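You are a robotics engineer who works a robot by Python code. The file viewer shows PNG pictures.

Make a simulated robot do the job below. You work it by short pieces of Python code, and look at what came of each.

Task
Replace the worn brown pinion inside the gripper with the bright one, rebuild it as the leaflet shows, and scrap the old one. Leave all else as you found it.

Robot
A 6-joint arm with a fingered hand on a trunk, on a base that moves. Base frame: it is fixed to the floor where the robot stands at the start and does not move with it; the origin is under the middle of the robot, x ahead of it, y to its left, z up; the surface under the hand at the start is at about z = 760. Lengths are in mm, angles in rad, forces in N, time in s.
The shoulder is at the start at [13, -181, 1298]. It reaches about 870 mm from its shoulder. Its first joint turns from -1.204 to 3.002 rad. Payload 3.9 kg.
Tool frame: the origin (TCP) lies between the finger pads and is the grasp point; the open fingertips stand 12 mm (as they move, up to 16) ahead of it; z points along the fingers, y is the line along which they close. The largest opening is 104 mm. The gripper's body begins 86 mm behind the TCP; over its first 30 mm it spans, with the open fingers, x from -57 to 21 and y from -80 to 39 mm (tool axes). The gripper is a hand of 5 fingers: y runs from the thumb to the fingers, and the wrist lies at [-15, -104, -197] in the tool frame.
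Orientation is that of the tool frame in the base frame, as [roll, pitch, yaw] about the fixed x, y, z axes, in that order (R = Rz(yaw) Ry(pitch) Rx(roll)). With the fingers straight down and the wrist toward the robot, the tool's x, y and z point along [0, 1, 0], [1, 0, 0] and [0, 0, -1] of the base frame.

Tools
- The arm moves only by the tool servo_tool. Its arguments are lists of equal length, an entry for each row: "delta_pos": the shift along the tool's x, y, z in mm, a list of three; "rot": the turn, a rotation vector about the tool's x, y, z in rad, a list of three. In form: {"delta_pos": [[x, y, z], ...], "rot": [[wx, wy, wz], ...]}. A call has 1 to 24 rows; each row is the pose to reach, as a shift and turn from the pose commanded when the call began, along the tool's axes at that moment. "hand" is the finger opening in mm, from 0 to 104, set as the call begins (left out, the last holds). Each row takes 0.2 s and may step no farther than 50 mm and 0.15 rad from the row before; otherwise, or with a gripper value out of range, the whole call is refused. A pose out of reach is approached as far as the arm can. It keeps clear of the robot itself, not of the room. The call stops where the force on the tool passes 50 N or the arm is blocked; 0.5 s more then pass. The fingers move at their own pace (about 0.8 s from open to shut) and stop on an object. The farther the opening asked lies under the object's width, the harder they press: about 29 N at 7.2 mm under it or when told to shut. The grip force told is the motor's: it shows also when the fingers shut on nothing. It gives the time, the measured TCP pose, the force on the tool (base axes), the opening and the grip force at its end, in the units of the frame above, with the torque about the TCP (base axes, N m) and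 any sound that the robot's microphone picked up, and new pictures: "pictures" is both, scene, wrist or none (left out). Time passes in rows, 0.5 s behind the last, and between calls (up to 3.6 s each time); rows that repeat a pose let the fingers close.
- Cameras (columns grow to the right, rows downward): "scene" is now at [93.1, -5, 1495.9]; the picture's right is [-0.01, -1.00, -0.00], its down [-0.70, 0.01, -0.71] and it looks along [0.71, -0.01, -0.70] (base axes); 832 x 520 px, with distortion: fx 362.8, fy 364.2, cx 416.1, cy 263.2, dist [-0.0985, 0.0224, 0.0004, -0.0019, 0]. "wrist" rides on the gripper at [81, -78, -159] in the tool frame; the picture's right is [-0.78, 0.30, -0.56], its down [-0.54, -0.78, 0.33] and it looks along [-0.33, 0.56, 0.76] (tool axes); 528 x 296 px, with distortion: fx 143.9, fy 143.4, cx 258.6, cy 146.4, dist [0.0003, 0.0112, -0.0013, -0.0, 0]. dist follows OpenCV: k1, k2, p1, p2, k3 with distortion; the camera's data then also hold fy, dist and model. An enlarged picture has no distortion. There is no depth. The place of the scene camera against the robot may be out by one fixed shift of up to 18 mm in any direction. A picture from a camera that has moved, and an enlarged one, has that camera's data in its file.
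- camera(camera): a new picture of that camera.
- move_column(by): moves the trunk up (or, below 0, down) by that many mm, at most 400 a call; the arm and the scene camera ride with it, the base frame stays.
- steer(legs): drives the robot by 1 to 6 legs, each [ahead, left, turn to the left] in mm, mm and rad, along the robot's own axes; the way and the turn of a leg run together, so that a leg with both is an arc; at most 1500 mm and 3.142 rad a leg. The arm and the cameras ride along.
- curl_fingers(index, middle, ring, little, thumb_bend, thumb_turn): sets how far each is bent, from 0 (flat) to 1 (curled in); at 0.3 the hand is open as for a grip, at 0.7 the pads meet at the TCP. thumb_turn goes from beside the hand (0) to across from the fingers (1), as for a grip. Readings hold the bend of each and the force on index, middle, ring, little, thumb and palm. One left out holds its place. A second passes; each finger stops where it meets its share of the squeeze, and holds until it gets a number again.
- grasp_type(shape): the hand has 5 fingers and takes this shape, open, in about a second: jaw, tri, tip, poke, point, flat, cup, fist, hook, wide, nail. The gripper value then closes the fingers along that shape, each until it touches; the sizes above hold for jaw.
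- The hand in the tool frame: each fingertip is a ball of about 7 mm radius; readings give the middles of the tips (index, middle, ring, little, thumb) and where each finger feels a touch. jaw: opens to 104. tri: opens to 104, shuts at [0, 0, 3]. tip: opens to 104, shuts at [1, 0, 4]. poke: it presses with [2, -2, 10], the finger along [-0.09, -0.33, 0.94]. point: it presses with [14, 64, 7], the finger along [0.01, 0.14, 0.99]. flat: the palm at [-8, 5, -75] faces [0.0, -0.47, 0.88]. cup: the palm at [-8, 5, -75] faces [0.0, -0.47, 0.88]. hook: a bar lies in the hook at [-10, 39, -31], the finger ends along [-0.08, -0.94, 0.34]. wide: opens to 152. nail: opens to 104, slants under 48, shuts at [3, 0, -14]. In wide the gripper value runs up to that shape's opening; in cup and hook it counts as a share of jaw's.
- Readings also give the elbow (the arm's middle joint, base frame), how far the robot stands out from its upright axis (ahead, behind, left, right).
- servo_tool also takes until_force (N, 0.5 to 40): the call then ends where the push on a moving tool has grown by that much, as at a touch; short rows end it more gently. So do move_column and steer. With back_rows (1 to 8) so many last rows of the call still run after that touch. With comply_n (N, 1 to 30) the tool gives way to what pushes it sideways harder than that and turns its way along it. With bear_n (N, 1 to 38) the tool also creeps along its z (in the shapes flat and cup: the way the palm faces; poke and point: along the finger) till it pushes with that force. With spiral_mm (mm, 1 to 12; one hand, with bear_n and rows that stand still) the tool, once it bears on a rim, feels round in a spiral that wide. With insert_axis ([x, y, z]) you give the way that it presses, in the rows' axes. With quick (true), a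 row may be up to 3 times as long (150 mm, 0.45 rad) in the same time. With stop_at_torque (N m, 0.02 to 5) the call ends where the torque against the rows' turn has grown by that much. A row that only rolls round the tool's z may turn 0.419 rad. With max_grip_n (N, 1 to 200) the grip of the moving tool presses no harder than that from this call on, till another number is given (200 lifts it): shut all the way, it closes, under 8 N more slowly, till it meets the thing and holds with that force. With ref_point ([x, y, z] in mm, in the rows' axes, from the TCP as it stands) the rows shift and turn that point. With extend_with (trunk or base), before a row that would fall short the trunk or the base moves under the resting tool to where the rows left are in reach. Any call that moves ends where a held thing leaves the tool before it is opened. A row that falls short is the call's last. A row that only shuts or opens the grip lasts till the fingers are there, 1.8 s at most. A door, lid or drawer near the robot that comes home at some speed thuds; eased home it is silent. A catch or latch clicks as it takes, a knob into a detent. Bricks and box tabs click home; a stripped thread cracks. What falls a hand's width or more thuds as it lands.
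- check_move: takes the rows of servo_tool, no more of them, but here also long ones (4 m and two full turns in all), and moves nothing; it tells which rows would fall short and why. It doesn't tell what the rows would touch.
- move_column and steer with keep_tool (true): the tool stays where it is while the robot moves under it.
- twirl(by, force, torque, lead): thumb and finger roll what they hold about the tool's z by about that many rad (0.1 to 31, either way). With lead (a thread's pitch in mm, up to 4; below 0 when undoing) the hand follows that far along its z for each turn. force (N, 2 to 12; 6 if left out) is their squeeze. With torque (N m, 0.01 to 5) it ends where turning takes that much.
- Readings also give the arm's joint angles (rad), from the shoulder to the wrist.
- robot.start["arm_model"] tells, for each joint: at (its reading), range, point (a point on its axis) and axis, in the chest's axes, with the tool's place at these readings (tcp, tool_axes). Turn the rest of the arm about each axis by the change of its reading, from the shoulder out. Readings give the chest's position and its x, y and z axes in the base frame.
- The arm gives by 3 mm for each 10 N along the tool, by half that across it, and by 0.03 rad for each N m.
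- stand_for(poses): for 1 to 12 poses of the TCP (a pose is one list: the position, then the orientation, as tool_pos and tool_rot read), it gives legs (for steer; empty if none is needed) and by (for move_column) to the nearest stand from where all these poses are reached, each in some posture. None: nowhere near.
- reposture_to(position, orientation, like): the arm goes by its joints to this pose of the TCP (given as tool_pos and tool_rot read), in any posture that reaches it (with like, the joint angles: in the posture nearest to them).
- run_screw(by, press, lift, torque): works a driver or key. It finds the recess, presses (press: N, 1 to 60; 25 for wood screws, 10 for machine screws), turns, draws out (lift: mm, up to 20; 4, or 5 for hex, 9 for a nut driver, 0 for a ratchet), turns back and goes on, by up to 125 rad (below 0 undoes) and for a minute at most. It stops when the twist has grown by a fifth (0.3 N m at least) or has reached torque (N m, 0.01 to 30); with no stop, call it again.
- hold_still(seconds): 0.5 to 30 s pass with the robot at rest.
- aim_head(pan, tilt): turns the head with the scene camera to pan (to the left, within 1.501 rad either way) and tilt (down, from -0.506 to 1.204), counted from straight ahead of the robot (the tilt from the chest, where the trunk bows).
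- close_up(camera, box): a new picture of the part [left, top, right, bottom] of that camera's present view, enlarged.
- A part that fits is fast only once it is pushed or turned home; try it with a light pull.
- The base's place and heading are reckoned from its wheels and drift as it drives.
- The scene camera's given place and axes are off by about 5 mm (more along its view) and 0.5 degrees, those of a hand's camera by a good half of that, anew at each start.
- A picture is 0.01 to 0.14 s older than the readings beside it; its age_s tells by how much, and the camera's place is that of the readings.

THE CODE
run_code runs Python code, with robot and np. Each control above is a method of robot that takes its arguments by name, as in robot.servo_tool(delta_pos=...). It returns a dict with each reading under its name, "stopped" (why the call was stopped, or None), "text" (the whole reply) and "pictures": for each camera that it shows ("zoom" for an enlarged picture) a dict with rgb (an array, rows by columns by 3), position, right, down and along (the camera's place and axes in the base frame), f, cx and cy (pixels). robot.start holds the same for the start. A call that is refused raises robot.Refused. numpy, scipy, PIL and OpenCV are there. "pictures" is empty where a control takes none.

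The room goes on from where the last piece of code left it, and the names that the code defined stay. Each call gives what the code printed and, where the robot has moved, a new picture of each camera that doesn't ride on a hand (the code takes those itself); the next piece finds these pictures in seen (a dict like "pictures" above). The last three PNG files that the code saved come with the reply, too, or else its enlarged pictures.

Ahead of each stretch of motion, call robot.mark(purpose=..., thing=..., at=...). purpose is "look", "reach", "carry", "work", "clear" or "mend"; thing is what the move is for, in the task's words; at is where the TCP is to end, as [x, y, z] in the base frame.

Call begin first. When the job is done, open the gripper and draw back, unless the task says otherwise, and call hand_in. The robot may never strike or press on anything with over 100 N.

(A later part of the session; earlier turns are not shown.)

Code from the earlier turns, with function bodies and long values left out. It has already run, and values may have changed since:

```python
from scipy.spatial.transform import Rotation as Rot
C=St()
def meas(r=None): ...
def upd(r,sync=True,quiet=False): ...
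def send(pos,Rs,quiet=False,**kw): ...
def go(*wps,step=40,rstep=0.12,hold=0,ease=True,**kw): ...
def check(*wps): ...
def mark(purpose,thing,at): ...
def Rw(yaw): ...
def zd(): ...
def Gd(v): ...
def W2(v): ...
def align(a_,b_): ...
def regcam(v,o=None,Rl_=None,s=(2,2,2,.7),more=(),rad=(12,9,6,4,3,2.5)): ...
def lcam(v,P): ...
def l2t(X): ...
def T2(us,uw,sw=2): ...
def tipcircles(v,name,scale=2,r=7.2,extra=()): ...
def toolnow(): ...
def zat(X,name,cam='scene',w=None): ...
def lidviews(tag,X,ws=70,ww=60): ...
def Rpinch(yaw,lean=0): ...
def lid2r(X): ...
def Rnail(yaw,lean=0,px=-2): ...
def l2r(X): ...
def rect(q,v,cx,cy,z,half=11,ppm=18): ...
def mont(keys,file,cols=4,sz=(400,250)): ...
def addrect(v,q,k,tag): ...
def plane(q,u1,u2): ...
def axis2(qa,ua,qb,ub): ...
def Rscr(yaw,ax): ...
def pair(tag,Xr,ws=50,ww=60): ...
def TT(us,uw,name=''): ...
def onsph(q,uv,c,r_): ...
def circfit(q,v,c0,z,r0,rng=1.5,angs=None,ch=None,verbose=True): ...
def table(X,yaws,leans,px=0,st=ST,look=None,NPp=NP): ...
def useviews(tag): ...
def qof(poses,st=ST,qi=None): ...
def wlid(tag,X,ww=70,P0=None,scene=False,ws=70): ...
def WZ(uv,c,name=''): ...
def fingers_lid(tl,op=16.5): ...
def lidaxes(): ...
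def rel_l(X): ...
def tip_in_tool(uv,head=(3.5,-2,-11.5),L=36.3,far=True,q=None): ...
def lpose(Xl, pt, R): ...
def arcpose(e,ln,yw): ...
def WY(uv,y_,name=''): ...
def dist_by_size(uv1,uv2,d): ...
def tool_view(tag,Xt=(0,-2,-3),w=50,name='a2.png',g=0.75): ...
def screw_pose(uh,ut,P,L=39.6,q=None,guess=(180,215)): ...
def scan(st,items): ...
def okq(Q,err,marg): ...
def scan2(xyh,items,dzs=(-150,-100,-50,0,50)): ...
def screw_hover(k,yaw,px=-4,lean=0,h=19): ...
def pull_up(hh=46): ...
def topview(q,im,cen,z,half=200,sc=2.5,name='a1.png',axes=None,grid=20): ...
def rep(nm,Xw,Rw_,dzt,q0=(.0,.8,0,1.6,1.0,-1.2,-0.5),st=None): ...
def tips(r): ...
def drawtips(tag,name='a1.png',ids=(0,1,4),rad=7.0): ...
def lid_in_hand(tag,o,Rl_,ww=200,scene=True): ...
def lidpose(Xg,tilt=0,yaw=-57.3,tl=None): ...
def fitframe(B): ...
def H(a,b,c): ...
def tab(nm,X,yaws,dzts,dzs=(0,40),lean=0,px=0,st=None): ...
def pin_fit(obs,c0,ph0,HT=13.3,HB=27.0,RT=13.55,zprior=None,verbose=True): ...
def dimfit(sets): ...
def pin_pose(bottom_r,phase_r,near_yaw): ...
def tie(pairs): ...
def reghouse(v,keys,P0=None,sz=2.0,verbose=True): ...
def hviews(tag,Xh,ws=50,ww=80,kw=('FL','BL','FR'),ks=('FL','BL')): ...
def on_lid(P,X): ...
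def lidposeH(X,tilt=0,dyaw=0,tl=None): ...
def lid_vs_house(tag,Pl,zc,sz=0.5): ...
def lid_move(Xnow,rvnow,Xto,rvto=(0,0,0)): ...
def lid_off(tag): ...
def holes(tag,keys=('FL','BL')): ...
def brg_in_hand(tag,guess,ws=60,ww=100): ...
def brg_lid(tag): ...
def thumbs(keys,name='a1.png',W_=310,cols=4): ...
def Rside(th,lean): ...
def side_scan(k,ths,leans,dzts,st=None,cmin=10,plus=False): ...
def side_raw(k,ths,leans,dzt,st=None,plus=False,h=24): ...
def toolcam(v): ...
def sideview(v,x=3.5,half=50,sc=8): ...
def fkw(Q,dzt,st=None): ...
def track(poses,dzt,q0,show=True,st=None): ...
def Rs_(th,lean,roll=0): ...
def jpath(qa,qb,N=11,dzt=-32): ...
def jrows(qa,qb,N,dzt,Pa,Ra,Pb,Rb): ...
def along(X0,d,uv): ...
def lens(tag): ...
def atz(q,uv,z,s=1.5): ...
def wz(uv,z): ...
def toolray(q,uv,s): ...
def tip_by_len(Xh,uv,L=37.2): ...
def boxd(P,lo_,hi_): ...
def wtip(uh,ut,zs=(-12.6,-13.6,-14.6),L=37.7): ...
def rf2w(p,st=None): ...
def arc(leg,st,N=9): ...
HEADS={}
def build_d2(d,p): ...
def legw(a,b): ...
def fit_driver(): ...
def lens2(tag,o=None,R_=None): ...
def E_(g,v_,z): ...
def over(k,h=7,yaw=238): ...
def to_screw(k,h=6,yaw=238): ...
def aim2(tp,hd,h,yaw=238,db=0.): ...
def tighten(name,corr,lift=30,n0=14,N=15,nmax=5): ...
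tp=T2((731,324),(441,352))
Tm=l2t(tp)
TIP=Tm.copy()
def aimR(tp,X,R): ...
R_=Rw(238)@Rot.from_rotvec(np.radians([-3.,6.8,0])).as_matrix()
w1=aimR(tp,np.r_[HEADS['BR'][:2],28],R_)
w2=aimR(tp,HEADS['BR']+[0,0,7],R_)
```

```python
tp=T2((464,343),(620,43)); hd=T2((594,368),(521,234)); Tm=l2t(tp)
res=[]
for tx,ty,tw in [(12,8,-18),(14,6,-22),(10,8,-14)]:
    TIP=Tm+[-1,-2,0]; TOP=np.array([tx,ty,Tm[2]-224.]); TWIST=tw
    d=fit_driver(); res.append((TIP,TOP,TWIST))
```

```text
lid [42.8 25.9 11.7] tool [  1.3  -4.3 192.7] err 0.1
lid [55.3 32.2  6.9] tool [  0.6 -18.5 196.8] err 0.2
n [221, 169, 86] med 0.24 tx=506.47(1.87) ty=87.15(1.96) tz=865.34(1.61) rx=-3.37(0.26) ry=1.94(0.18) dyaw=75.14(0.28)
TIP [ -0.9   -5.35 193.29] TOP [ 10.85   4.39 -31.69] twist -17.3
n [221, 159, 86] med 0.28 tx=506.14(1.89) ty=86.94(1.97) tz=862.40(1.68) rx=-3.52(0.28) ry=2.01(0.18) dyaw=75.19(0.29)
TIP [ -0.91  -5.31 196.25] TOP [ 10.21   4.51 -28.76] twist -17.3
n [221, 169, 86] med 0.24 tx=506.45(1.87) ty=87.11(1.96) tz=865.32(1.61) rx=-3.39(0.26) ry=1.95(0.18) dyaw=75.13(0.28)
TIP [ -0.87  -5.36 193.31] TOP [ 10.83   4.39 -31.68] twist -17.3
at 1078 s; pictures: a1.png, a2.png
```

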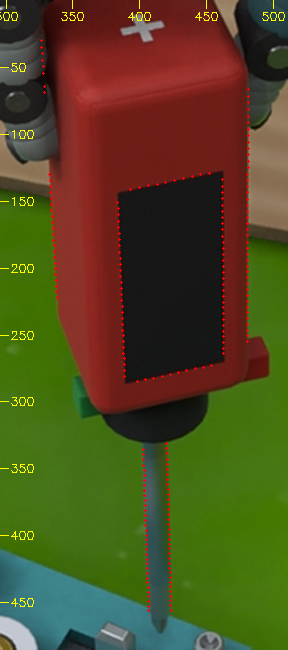

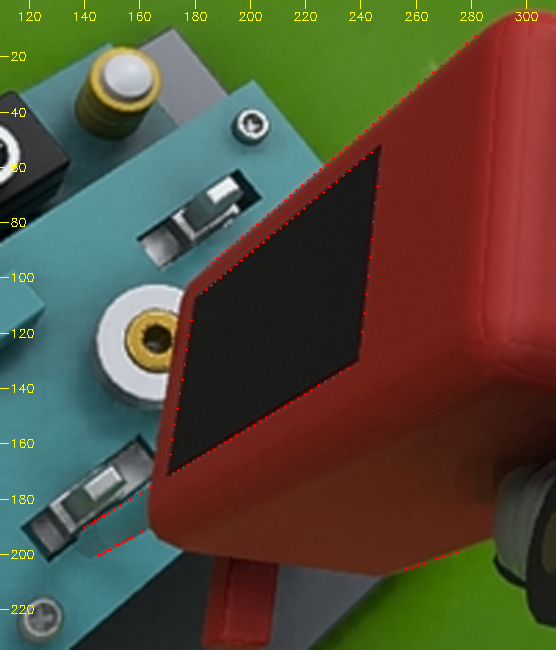

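```python
TIP=Tm.copy(); TOP=Tm+res[0][1]-res[0][0]; TWIST=res[0][2]
R_=Rw(238)@Rot.from_rotvec(np.radians([-0.5,6.8,0])).as_matrix()
w2=aimR(tp,hd+[0,0,4.5],R_); print(w2[0]-C.p); check(w2)
mark('reach','back-right screw',w2[0])
go(w2,step=6,rstep=.02,hold=1); print(C.r['fingertips'])
lidviews('280',H(*HEADS['BR'])+[0,0,3],ws=30,ww=30)
```

```text
[ 4.61 -3.17 -0.36]
every row is in reach
t 1079.8 pos [ 541.    74.5 1057.3] rpy [ 179.85   -6.88 -126.39] F [0.6, -0.1, -3.4] M [-0.03, 0.0, -0.01] w 14.3 gf 29.0 ff [29.0, 12.6, 0.0, 0.0, 25.2, 0.1] stop None
   > touch: [[15.0, 25.1, 6.3], [-7.5, 13.8, 6.4], -, -, [-6.2, -11.0, 2.4]]
   > joints allow a turn about the tool's z of: [1.92, -0.524]
   > stops so far: 2
[[17.3, 27.3, 6.5], [-10.4, 16.5, 4.3], [-26.2, 10.2, -0.2], [-41.6, 13.1, -11.2], [-9.6, -14.8, 2.2]]
n [610] med 0.31 x=464.54(0.06) y=111.37(0.08) z=852.32(0.05) yaw=-57.67(0.08)
n [440] med 0.24 x=459.50(0.31) y=111.59(0.25) z=852.65(1.07) yaw=-57.91(0.23)
at 1080 s; pictures: scene, a1.png, a2.png
```

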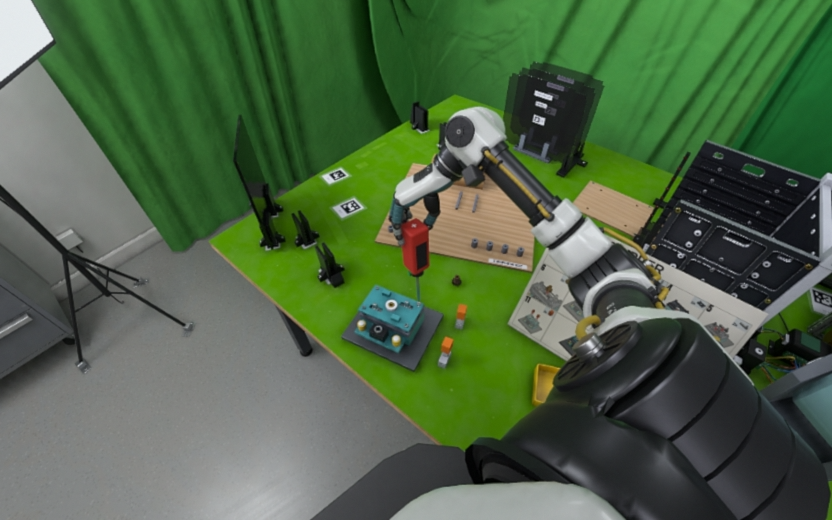

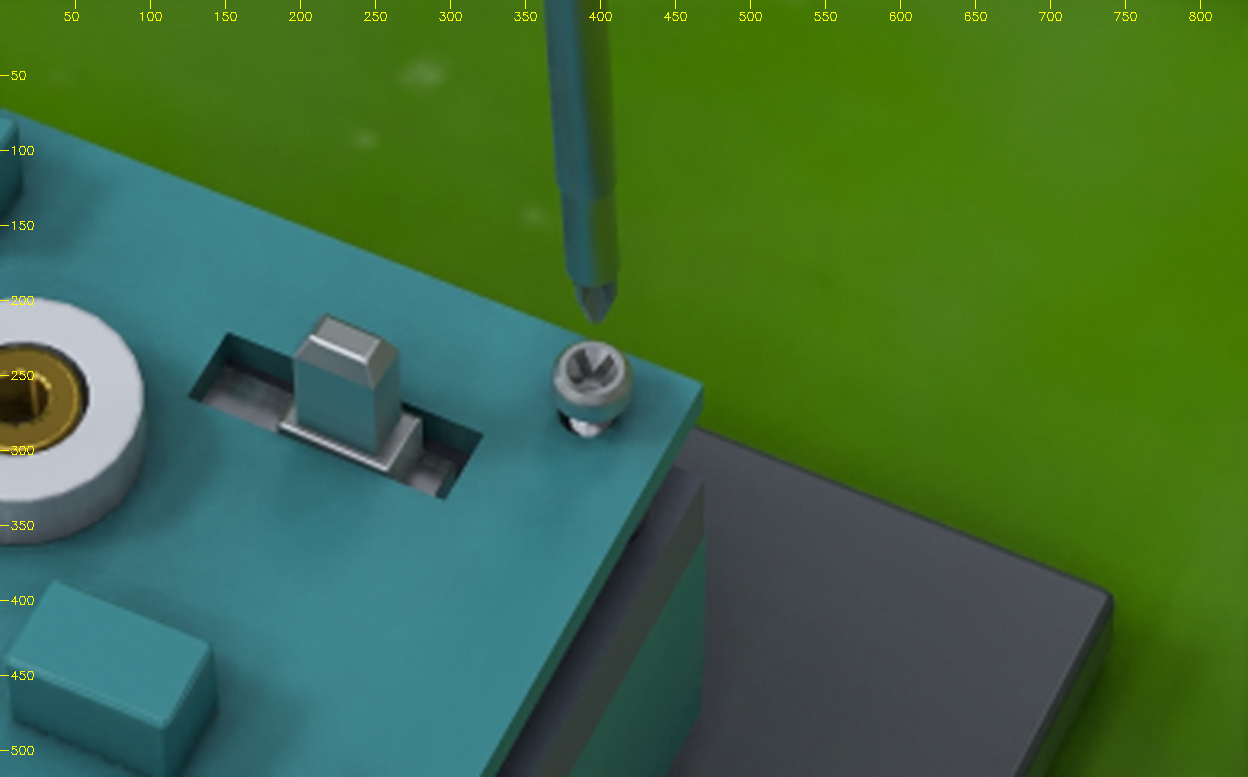

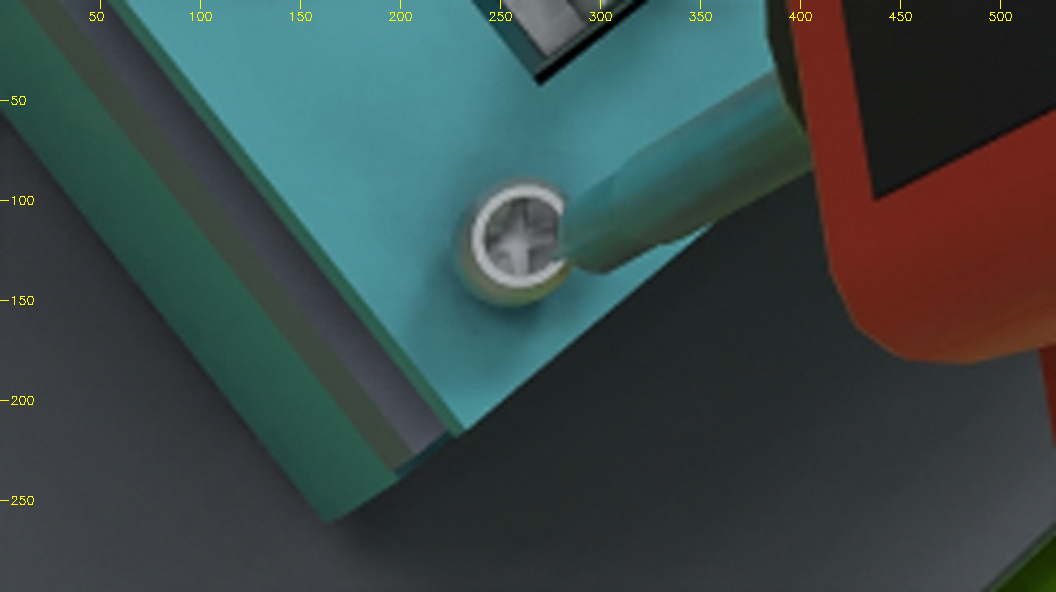

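```python
tp=T2((596,322),(554,256)); hd=T2((593,368),(523,236)); off=tp-hd; print(off)
d1=lidaxes()@np.array([-off[0],-off[1],-(off[2]-2.5)]); d2=lidaxes()@np.array([-off[0],-off[1],-off[2]-3.5])
assert np.abs(off[:2]).max()<4
mark('mend','screwdriver',C.p+d2)
p0=C.p.copy(); keep=C.p.copy()
rows=[p0+d1*.5,p0+d1,p0+d1]+[p0+d1+(d2-d1)*k/5 for k in range(1,6)]
r=send(rows,[C.R]*len(rows),until_force=2.2); print(r['fingertips'])
lidviews('281',H(*HEADS['BR'])+[0,0,3],ws=30,ww=30)
```

```text
lid [55.2 34.5 12.1] tool [ -0.2  -5.9 192.4] err 0.4
lid [55.5 32.   7. ] tool [  1.5  -5.1 197.6] err 0.1
[-0.24  2.5   5.04]
t 1082.2 pos [ 541.5   73.9 1048.7] rpy [ 179.79   -7.1  -126.45] F [0.1, 0.6, -3.7] M [0.04, -0.03, 0.01] w 16.0 gf 29.2 ff [24.3, 11.1, 0.2, 0.0, 25.3, 0.0] stop stopped in row 8: the force on the tool changed by as much as was asked; the commanded pose now lies on the row's line, as far along as the tool got
   > touch: [[7.6, 27.8, 5.8], [-7.1, 12.1, 7.4], -, -, [-1.7, -12.5, 3.4]]
   > joints allow a turn about the tool's z of: [1.92, -0.524]
   > stops so far: 2
   > stopped in row 8: the force on the tool changed by as much as was asked; the commanded pose now lies on the row's line, as far along as the tool got
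[[8.8, 32.0, 6.1], [-11.8, 14.0, 4.2], [-26.2, 10.2, -0.2], [-41.6, 13.1, -11.2], [-2.6, -16.7, 2.7]]
n [607] med 0.30 x=464.44(0.06) y=111.37(0.08) z=852.32(0.05) yaw=-57.66(0.08)
n [481] med 0.28 x=459.07(0.30) y=111.29(0.25) z=853.82(1.05) yaw=-57.76(0.23)
at 1082 s; pictures: scene, a1.png, a2.png
```

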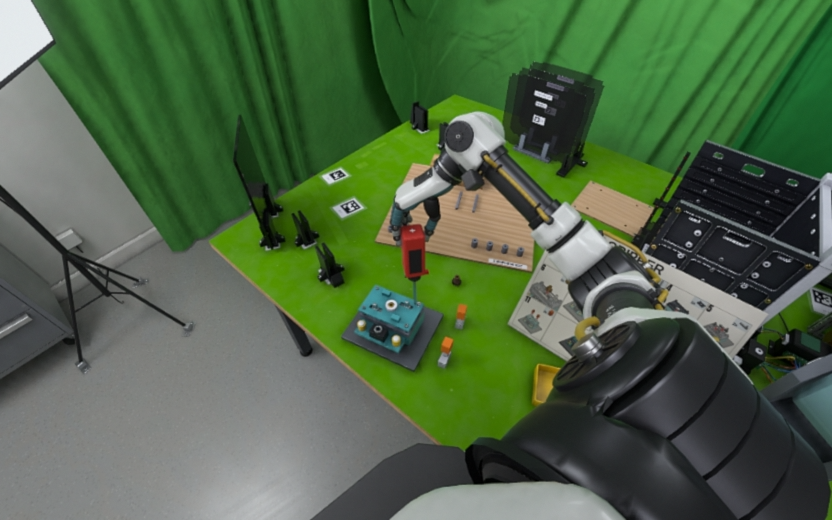

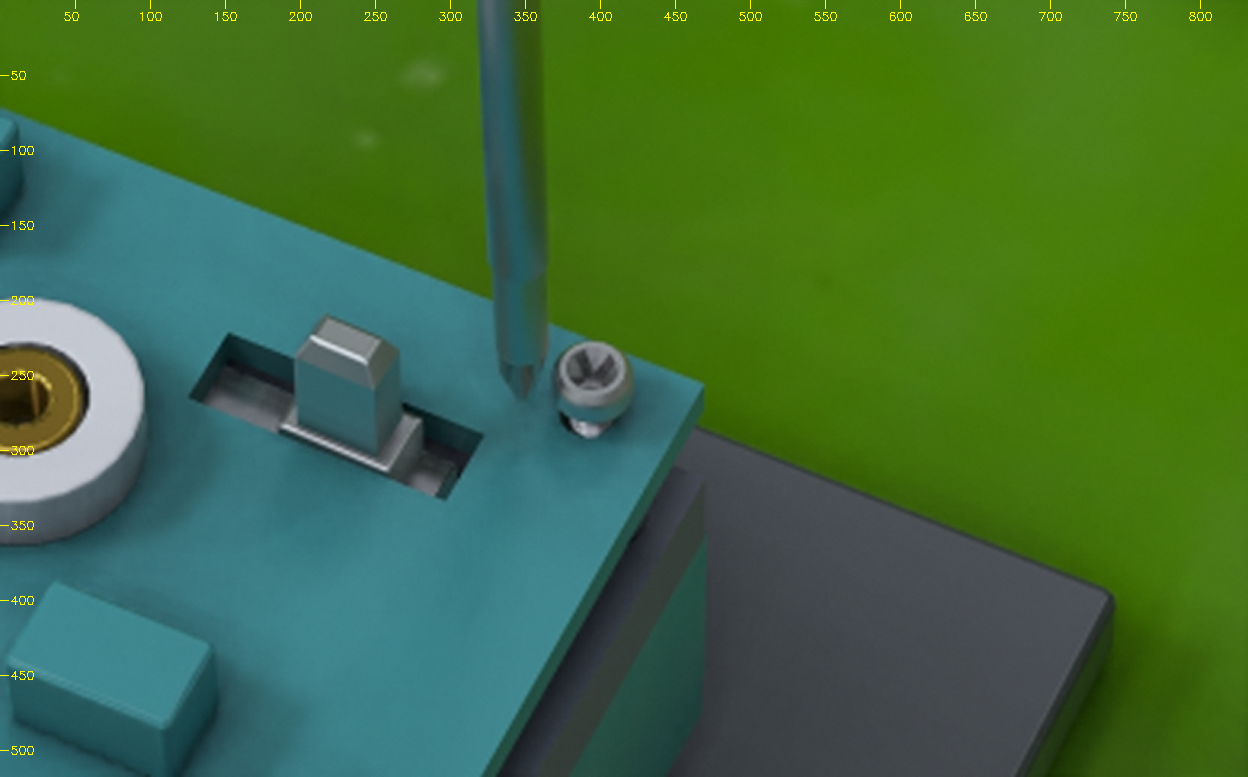

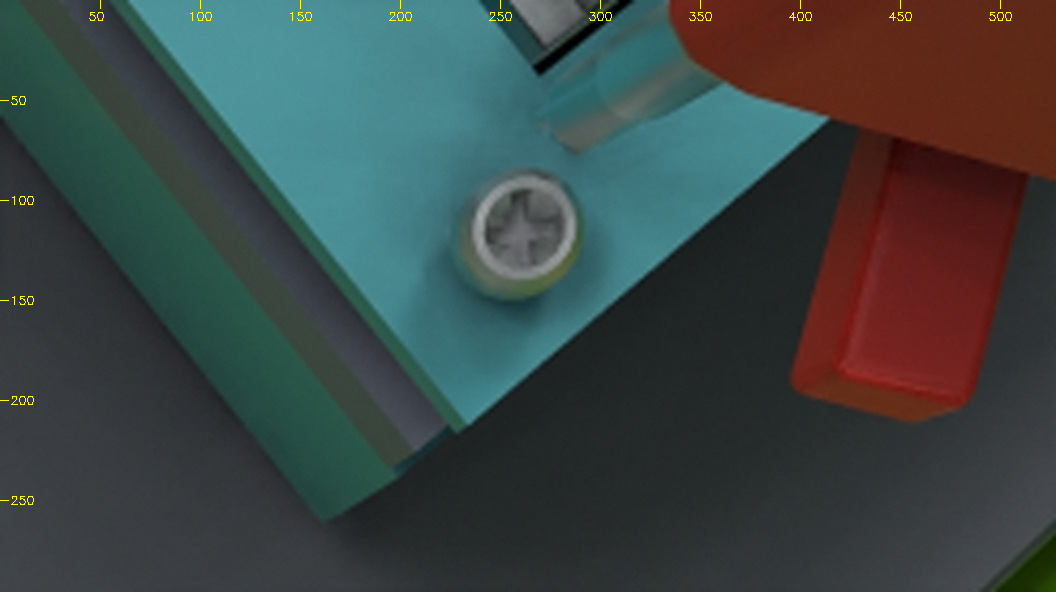

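```python
mark('mend','screwdriver',C.p)
r=robot.curl_fingers(middle=0.49,thumb_turn=0.96); upd(r,sync=False); print(r['fingertips'],r['bend'])
lidviews('282',H(*HEADS['BR'])+[0,0,3],ws=40,ww=45)
```

```text
t 1083.3 pos [ 541.2   74.  1048.8] rpy [ 179.91   -7.1  -126.45] F [0.0, 1.0, -3.6] M [0.02, -0.03, 0.03] w 35.1 gf 25.1 ff [25.3, 0.0, 0.0, 0.0, 25.3, 0.1] stop None
   > mean force: [0.32, -0.02, -3.14]
   > touch: [[6.8, 28.1, 6.1], -, -, -, [7.9, -14.2, 3.5]]
   > stops so far: 2
[[6.6, 32.0, 6.1], [-11.4, 34.7, 4.1], [-26.2, 10.2, -0.2], [-41.6, 13.1, -11.2], [8.2, -17.6, 3.2]] [0.5, 0.49, 0.67, 0.67, 0.63, 0.97]
n [606] med 0.31 x=464.44(0.06) y=111.33(0.08) z=852.32(0.05) yaw=-57.66(0.08)
n [410] med 0.29 x=458.90(0.35) y=111.41(0.25) z=853.40(1.16) yaw=-57.72(0.24)
at 1083 s; pictures: scene, a1.png, a2.png
```

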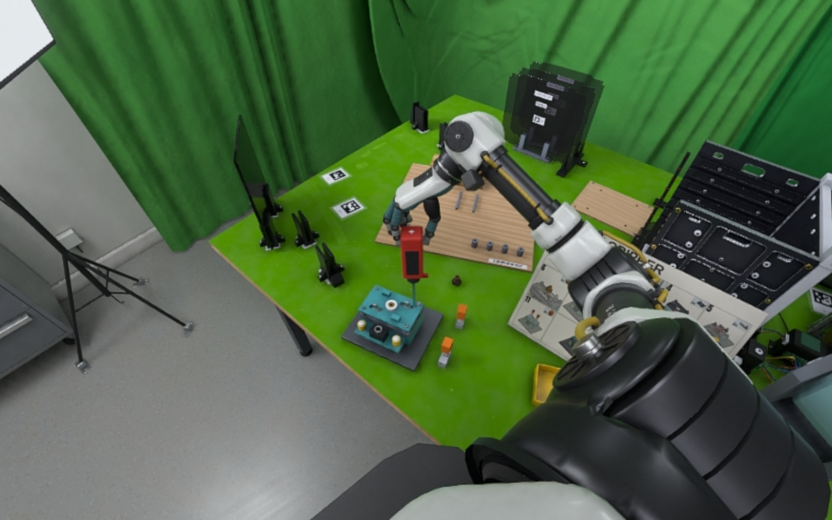

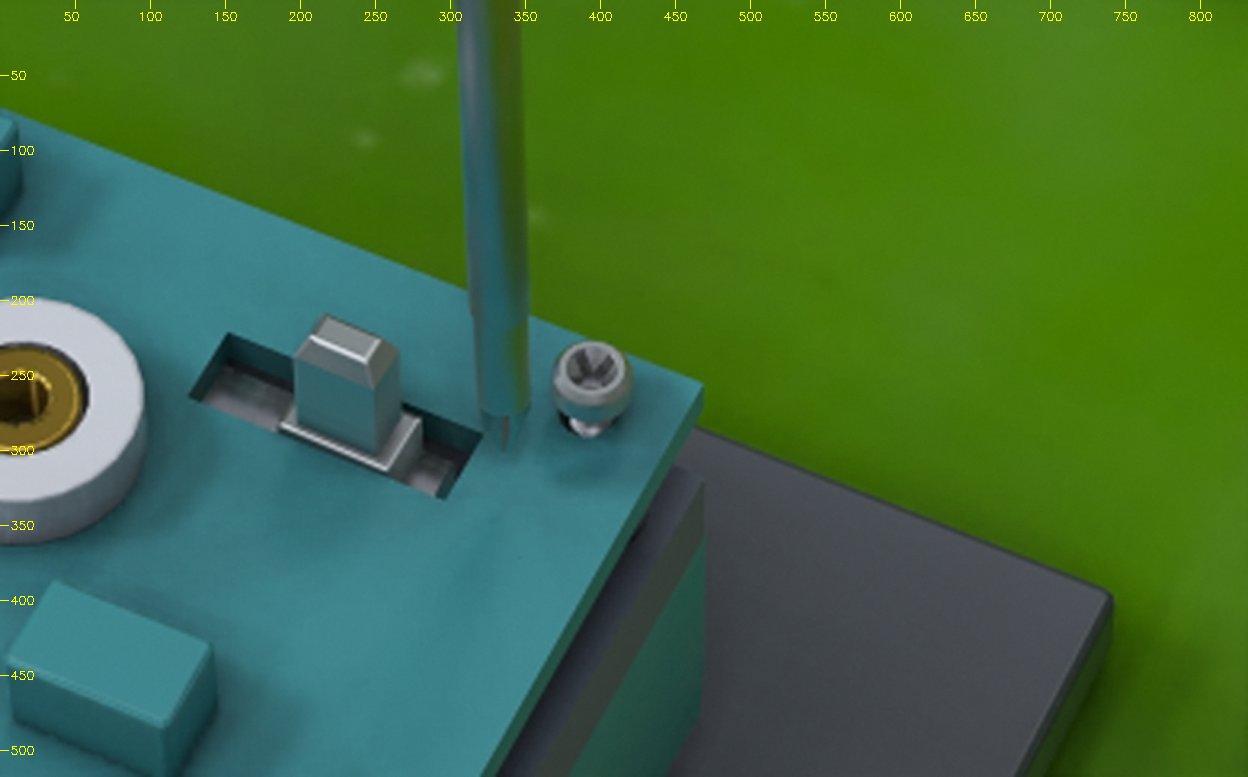

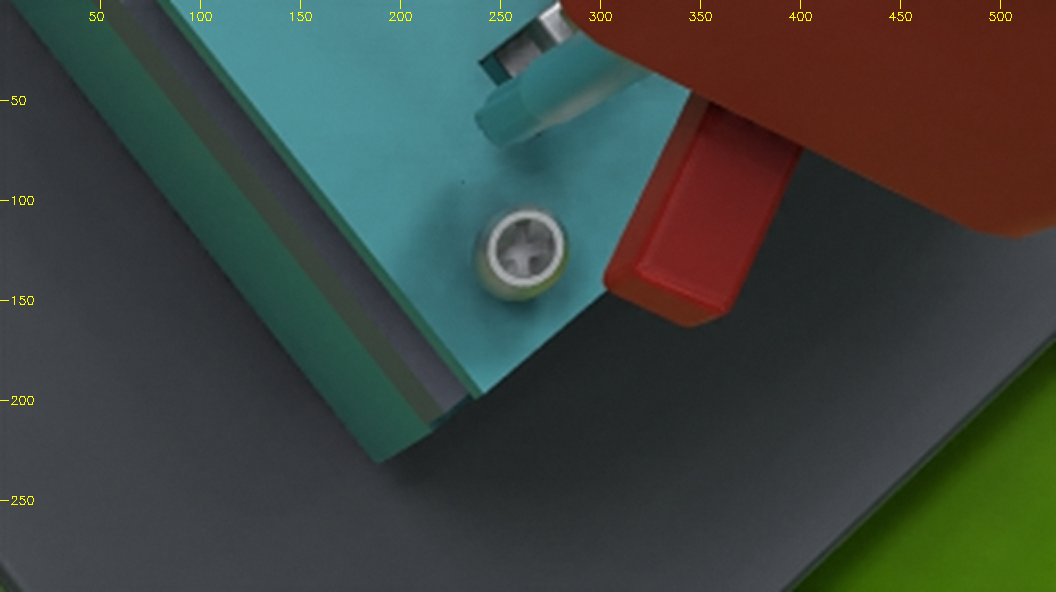

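```python
tp=T2((503,449),(476,120)); hd=T2((593,368),(526,247)); Tm=l2t(tp)
res=[]
for tx,ty,tw in [(15,7,0),(17,6,-4),(14,8,3)]:
    TIP=Tm+[-2,-1,0]; TOP=np.array([tx,ty,Tm[2]-224.]); TWIST=tw
    d=fit_driver(); res.append((TIP,TOP,TWIST))
```

```text
lid [51.  19.1  5.3] tool [  9.    4.4 193.5] err 0.2
lid [55.4 32.2  6.7] tool [ -0.7  -5.1 190.8] err 0.1
n [214, 160, 61] med 0.29 tx=505.63(1.90) ty=77.47(1.98) tz=859.14(1.72) rx=-4.08(0.28) ry=1.67(0.18) dyaw=58.04(0.30)
TIP [  8.19   3.12 192.15] TOP [ 19.07   6.58 -33.06] twist -0.5
n [214, 159, 59] med 0.30 tx=505.64(1.89) ty=77.54(1.98) tz=859.16(1.72) rx=-4.06(0.28) ry=1.66(0.18) dyaw=58.04(0.30)
TIP [  8.12   3.15 192.12] TOP [ 19.08   6.6  -33.09] twist -0.5
n [214, 159, 59] med 0.29 tx=505.62(1.89) ty=77.47(1.98) tz=859.14(1.72) rx=-4.08(0.28) ry=1.67(0.18) dyaw=58.03(0.30)
TIP [  8.2    3.12 192.16] TOP [ 19.07   6.59 -33.05] twist -0.5
at 1083 s; pictures: a1.png, a2.png
```

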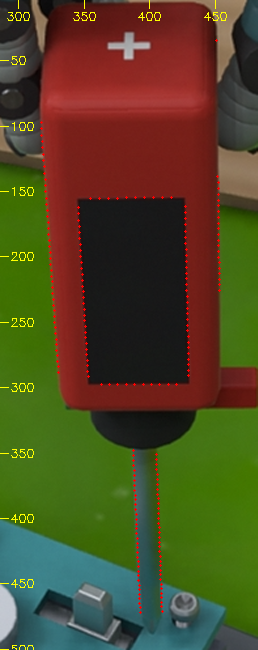

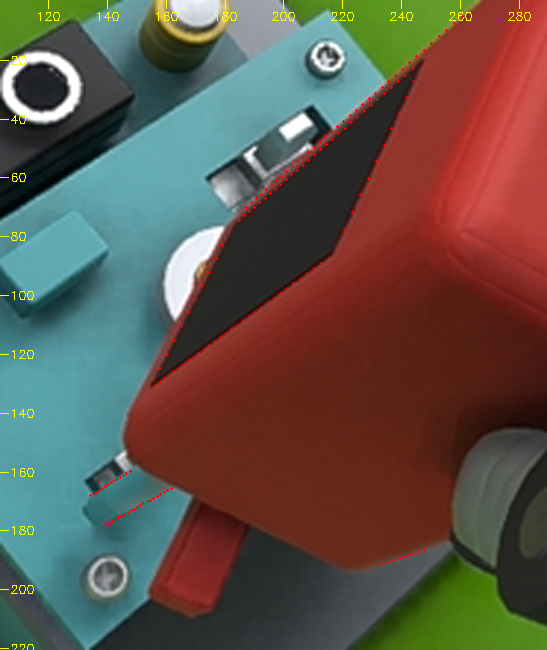

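```python
TIP=Tm.copy(); TOP=Tm+res[0][1]-res[0][0]; TWIST=res[0][2]
R_=Rw(238)@Rot.from_rotvec(np.radians([-0.5,4.5,0])).as_matrix()
print(np.degrees(Rw(238).T@(-R_@zd())))
w0=aimR(tp,np.r_[tp[:2]+[.5,1.5],11],C.R); w2=aimR(tp,hd+[0,0,4],R_); check(w0,w2)
mark('mend','screwdriver',w2[0])
go(w0,w2,step=5,rstep=.02,hold=1); print(C.r['fingertips'])
lidviews('283',H(*HEADS['BR'])+[0,0,3],ws=30,ww=30)
```

```text
[ -1.73   0.38 -57.27]
every row is in reach
t 1084.7 pos [ 548.    68.2 1054.7] rpy [ 179.97   -4.53 -125.48] F [-0.3, -0.1, -3.4] M [0.03, -0.03, -0.04] w 35.1 gf 24.8 ff [25.0, 0.0, 0.0, 0.0, 25.0, 0.0] stop None
   > touch: [[6.9, 28.1, 6.3], -, -, -, [8.5, -14.3, 3.2]]
   > joints allow a turn about the tool's z of: [2.094, -0.524]
   > stops so far: 2
[[6.6, 32.0, 6.1], [-12.4, 34.0, 3.5], [-26.2, 10.2, -0.2], [-41.6, 13.1, -11.2], [9.1, -17.7, 3.6]]
n [610] med 0.31 x=464.49(0.06) y=111.27(0.08) z=852.32(0.05) yaw=-57.66(0.08)
n [449] med 0.24 x=459.53(0.34) y=110.71(0.28) z=852.29(1.12) yaw=-57.91(0.24)
at 1085 s; pictures: scene, a1.png, a2.png
```

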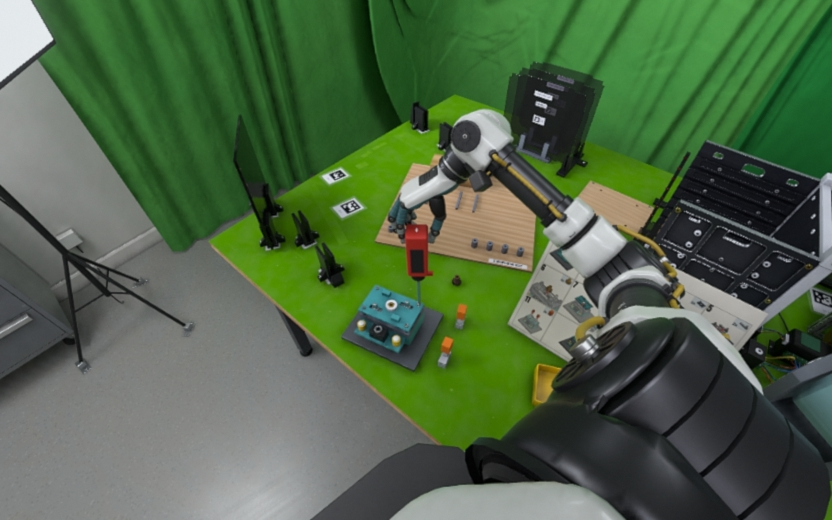

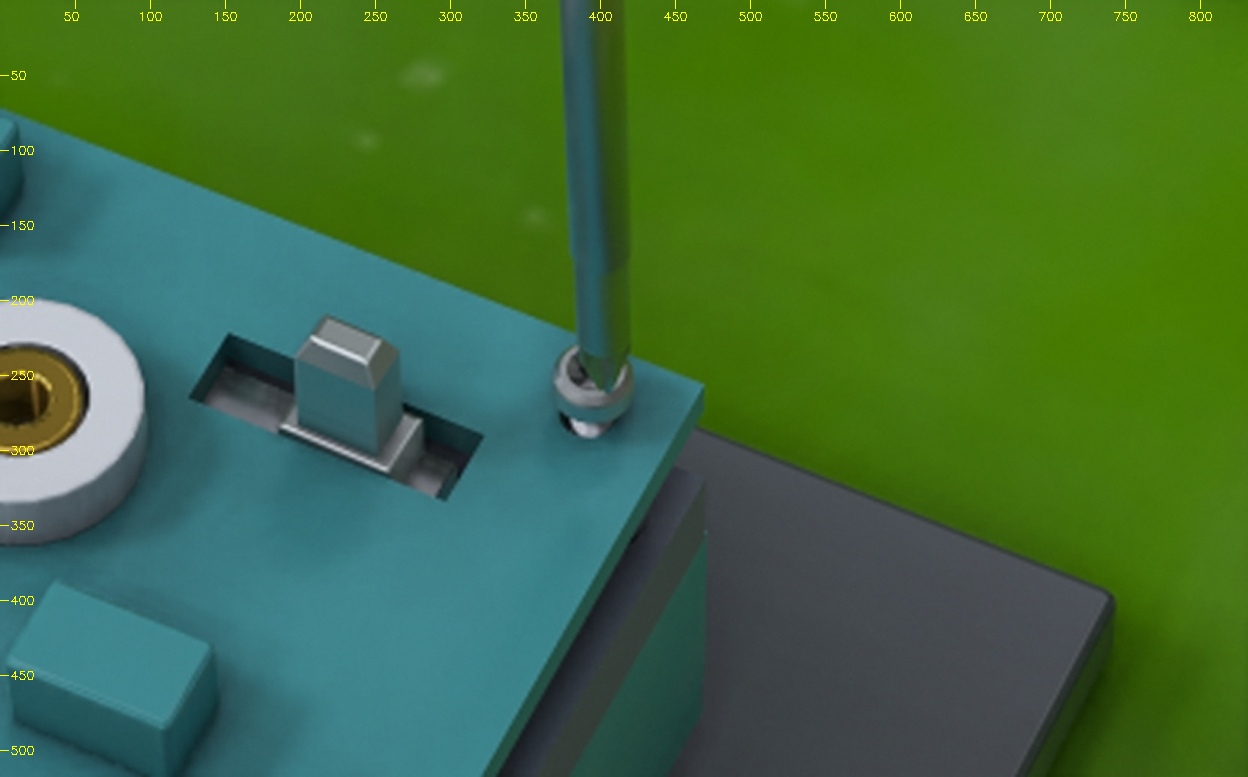

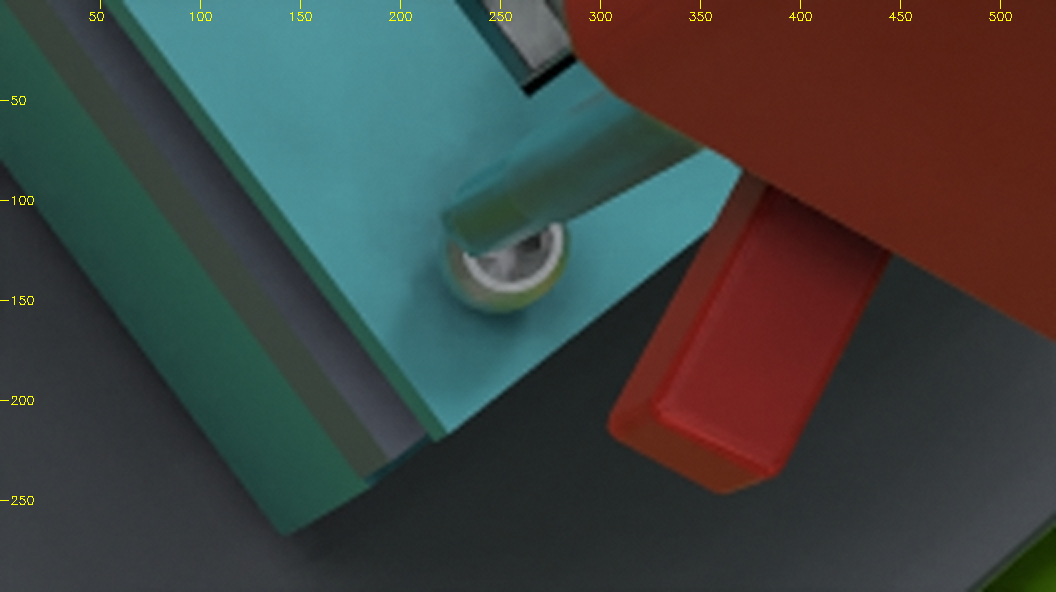

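```python
tp=T2((607,392),(443,219)); hd=T2((593,368),(513,243)); off=tp-hd; print(off); Tm=l2t(tp)
TIP=Tm+[-1,-1,-1]; TOP=np.array([19,6.5,-33]); d=fit_driver()
```

```text
lid [59.2 27.7 10.5] tool [ 13.7   3.8 192.4] err 0.1
lid [55.3 32.2  6.8] tool [  7.6   5.2 195.7] err 0.1
[ 3.9  -4.56  3.72]
n [211, 154, 47] med 0.26 tx=517.34(1.93) ty=74.93(2.04) tz=863.71(1.92) rx=-3.05(0.28) ry=0.68(0.18) dyaw=56.38(0.31)
TIP [ 11.92   1.45 192.53] TOP [ 18.12   5.59 -32.85] twist 2.1
at 1085 s; pictures: a1.png, a2.png
```

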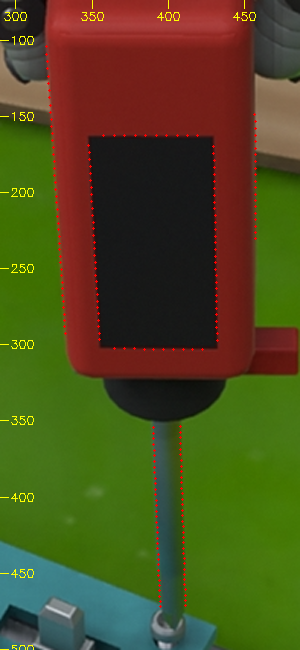

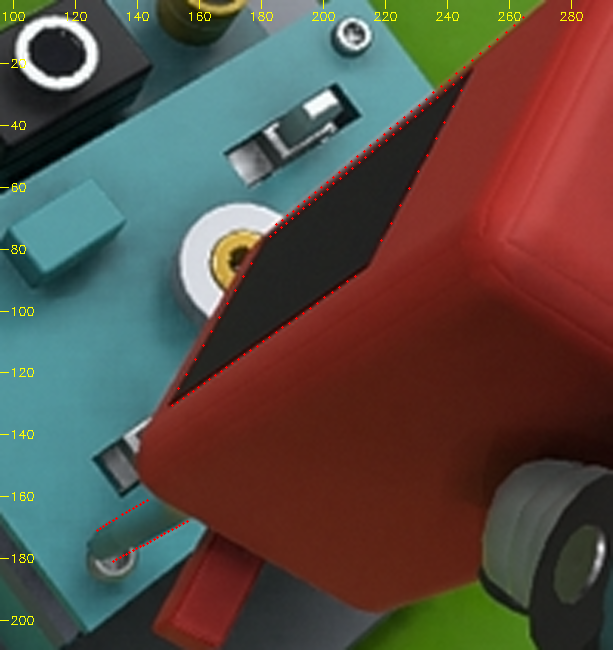

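```python
dT=Tm-TIP; TIP=TIP+dT; TOP=TOP+dT
corr=lidaxes()@np.array([-off[0],-off[1],-1.0]); mark('mend','screwdriver',C.p+corr)
go((C.p+corr,),step=2,hold=1); print(C.r['fingertips'])
lidviews('284',H(*HEADS['BR'])+[0,0,3],ws=30,ww=30)
```

```text
t 1086.0 pos [ 552.3   73.1 1052.7] rpy [-180.02   -4.76 -125.54] F [0.5, 0.4, -3.1] M [0.04, -0.04, 0.0] w 35.1 gf 25.4 ff [25.1, 0.0, 0.0, 0.0, 25.1, 0.0] stop None
   > touch: [[7.7, 27.9, 5.6], -, -, -, [8.8, -14.2, 3.0]]
   > joints allow a turn about the tool's z of: [2.094, -0.524]
   > stops so far: 2
[[6.6, 32.0, 6.1], [-12.4, 34.0, 3.5], [-26.2, 10.2, -0.2], [-41.6, 13.1, -11.2], [9.1, -17.7, 3.6]]
n [607] med 0.31 x=464.47(0.06) y=111.31(0.08) z=852.32(0.05) yaw=-57.67(0.08)
n [486] med 0.24 x=459.88(0.33) y=110.60(0.27) z=852.48(1.05) yaw=-57.78(0.23)
at 1086 s; pictures: scene, a1.png, a2.png
```

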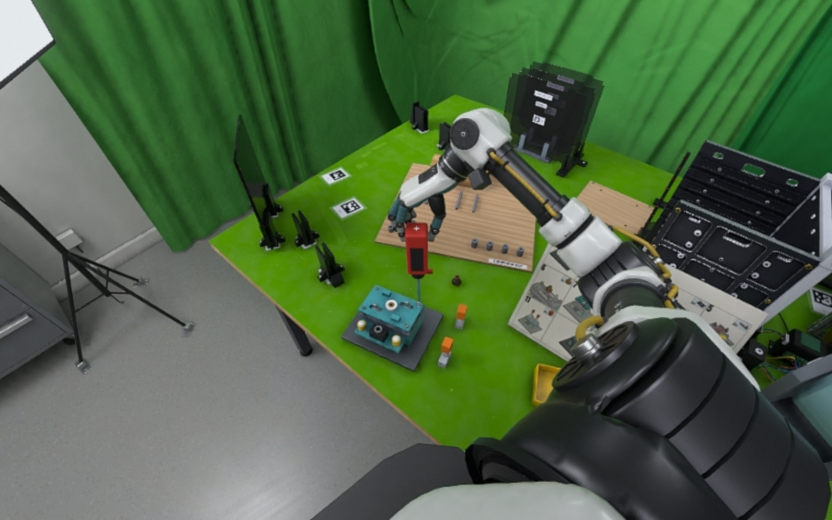

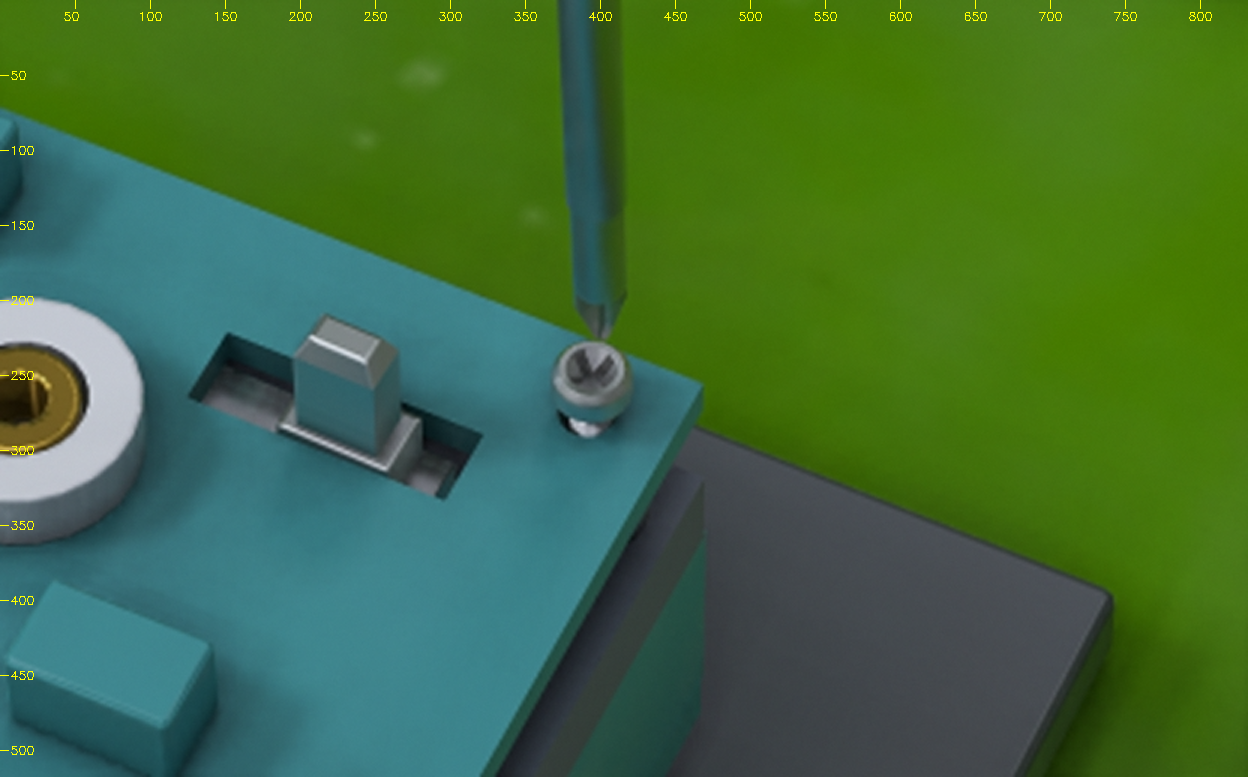

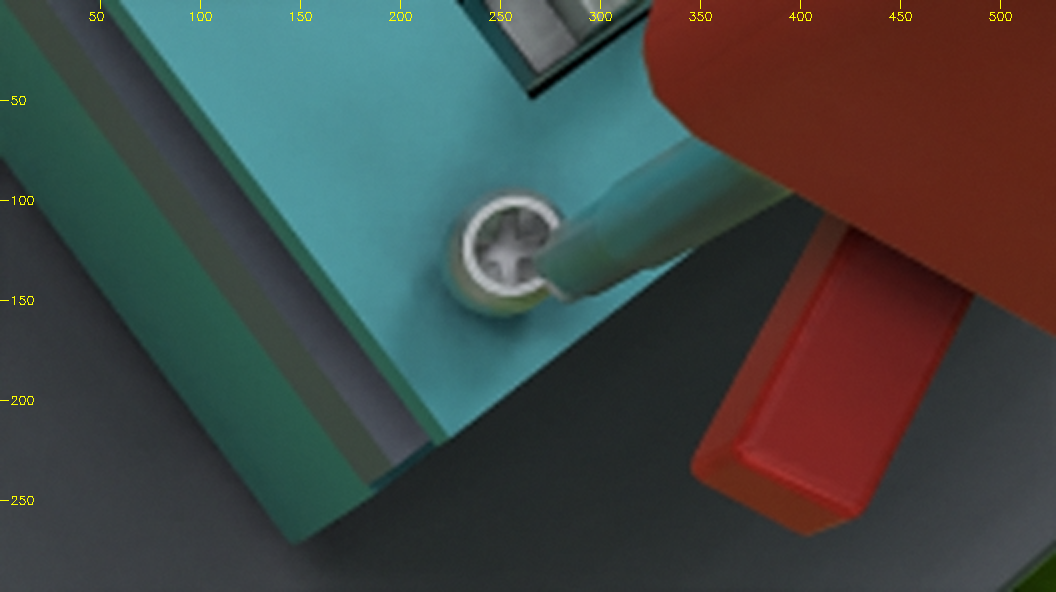

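```python
tp=T2((601,341),(535,271)); hd=T2((593,368),(513,246)); off=tp-hd; print(off)
assert np.abs(off[:2]).max()<4
d1=lidaxes()@np.array([-off[0],-off[1],-0.5]); d2=lidaxes()@np.array([-off[0],-off[1],-off[2]-4])
mark('mend','screwdriver',C.p+d2)
p0=C.p.copy()
rows=[p0+d1*.5,p0+d1,p0+d1]+[p0+d1+(d2-d1)*k/6 for k in range(1,7)]
r=send(rows,[C.R]*len(rows),until_force=2.6); print(r['fingertips'])
lidviews('285',H(*HEADS['BR'])+[0,0,3],ws=30,ww=30)
```

```text
lid [55.6 34.5  8.9] tool [ 11.    3.8 193.5] err 0.2
lid [55.5 32.1  7. ] tool [ 13.1   4.9 195.5] err 0.1
[0.05 2.45 1.86]
t 1088.4 pos [ 548.9   73.2 1051.4] rpy [-180.02   -4.76 -125.54] F [-0.4, -1.0, -2.6] M [0.05, -0.08, -0.02] w 35.1 gf 24.6 ff [25.2, 0.0, 0.0, 0.0, 25.1, 0.0] stop stopped in row 9: the force on the tool changed by as much as was asked; the commanded pose now lies on the row's line, as far along as the tool got
   > touch: [[7.2, 28.3, 5.6], -, -, -, [8.5, -14.2, 3.6]]
   > joints allow a turn about the tool's z of: [2.094, -0.524]
   > stops so far: 2
   > stopped in row 9: the force on the tool changed by as much as was asked; the commanded pose now lies on the row's line, as far along as the tool got
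[[6.6, 32.0, 6.1], [-12.4, 34.0, 3.5], [-26.2, 10.2, -0.2], [-41.6, 13.1, -11.2], [9.1, -17.7, 3.6]]
n [611] med 0.30 x=464.51(0.06) y=111.30(0.08) z=852.32(0.05) yaw=-57.67(0.08)
n [475] med 0.24 x=459.92(0.33) y=110.91(0.27) z=852.68(1.05) yaw=-57.74(0.23)
at 1088 s; pictures: scene, a1.png, a2.png
```

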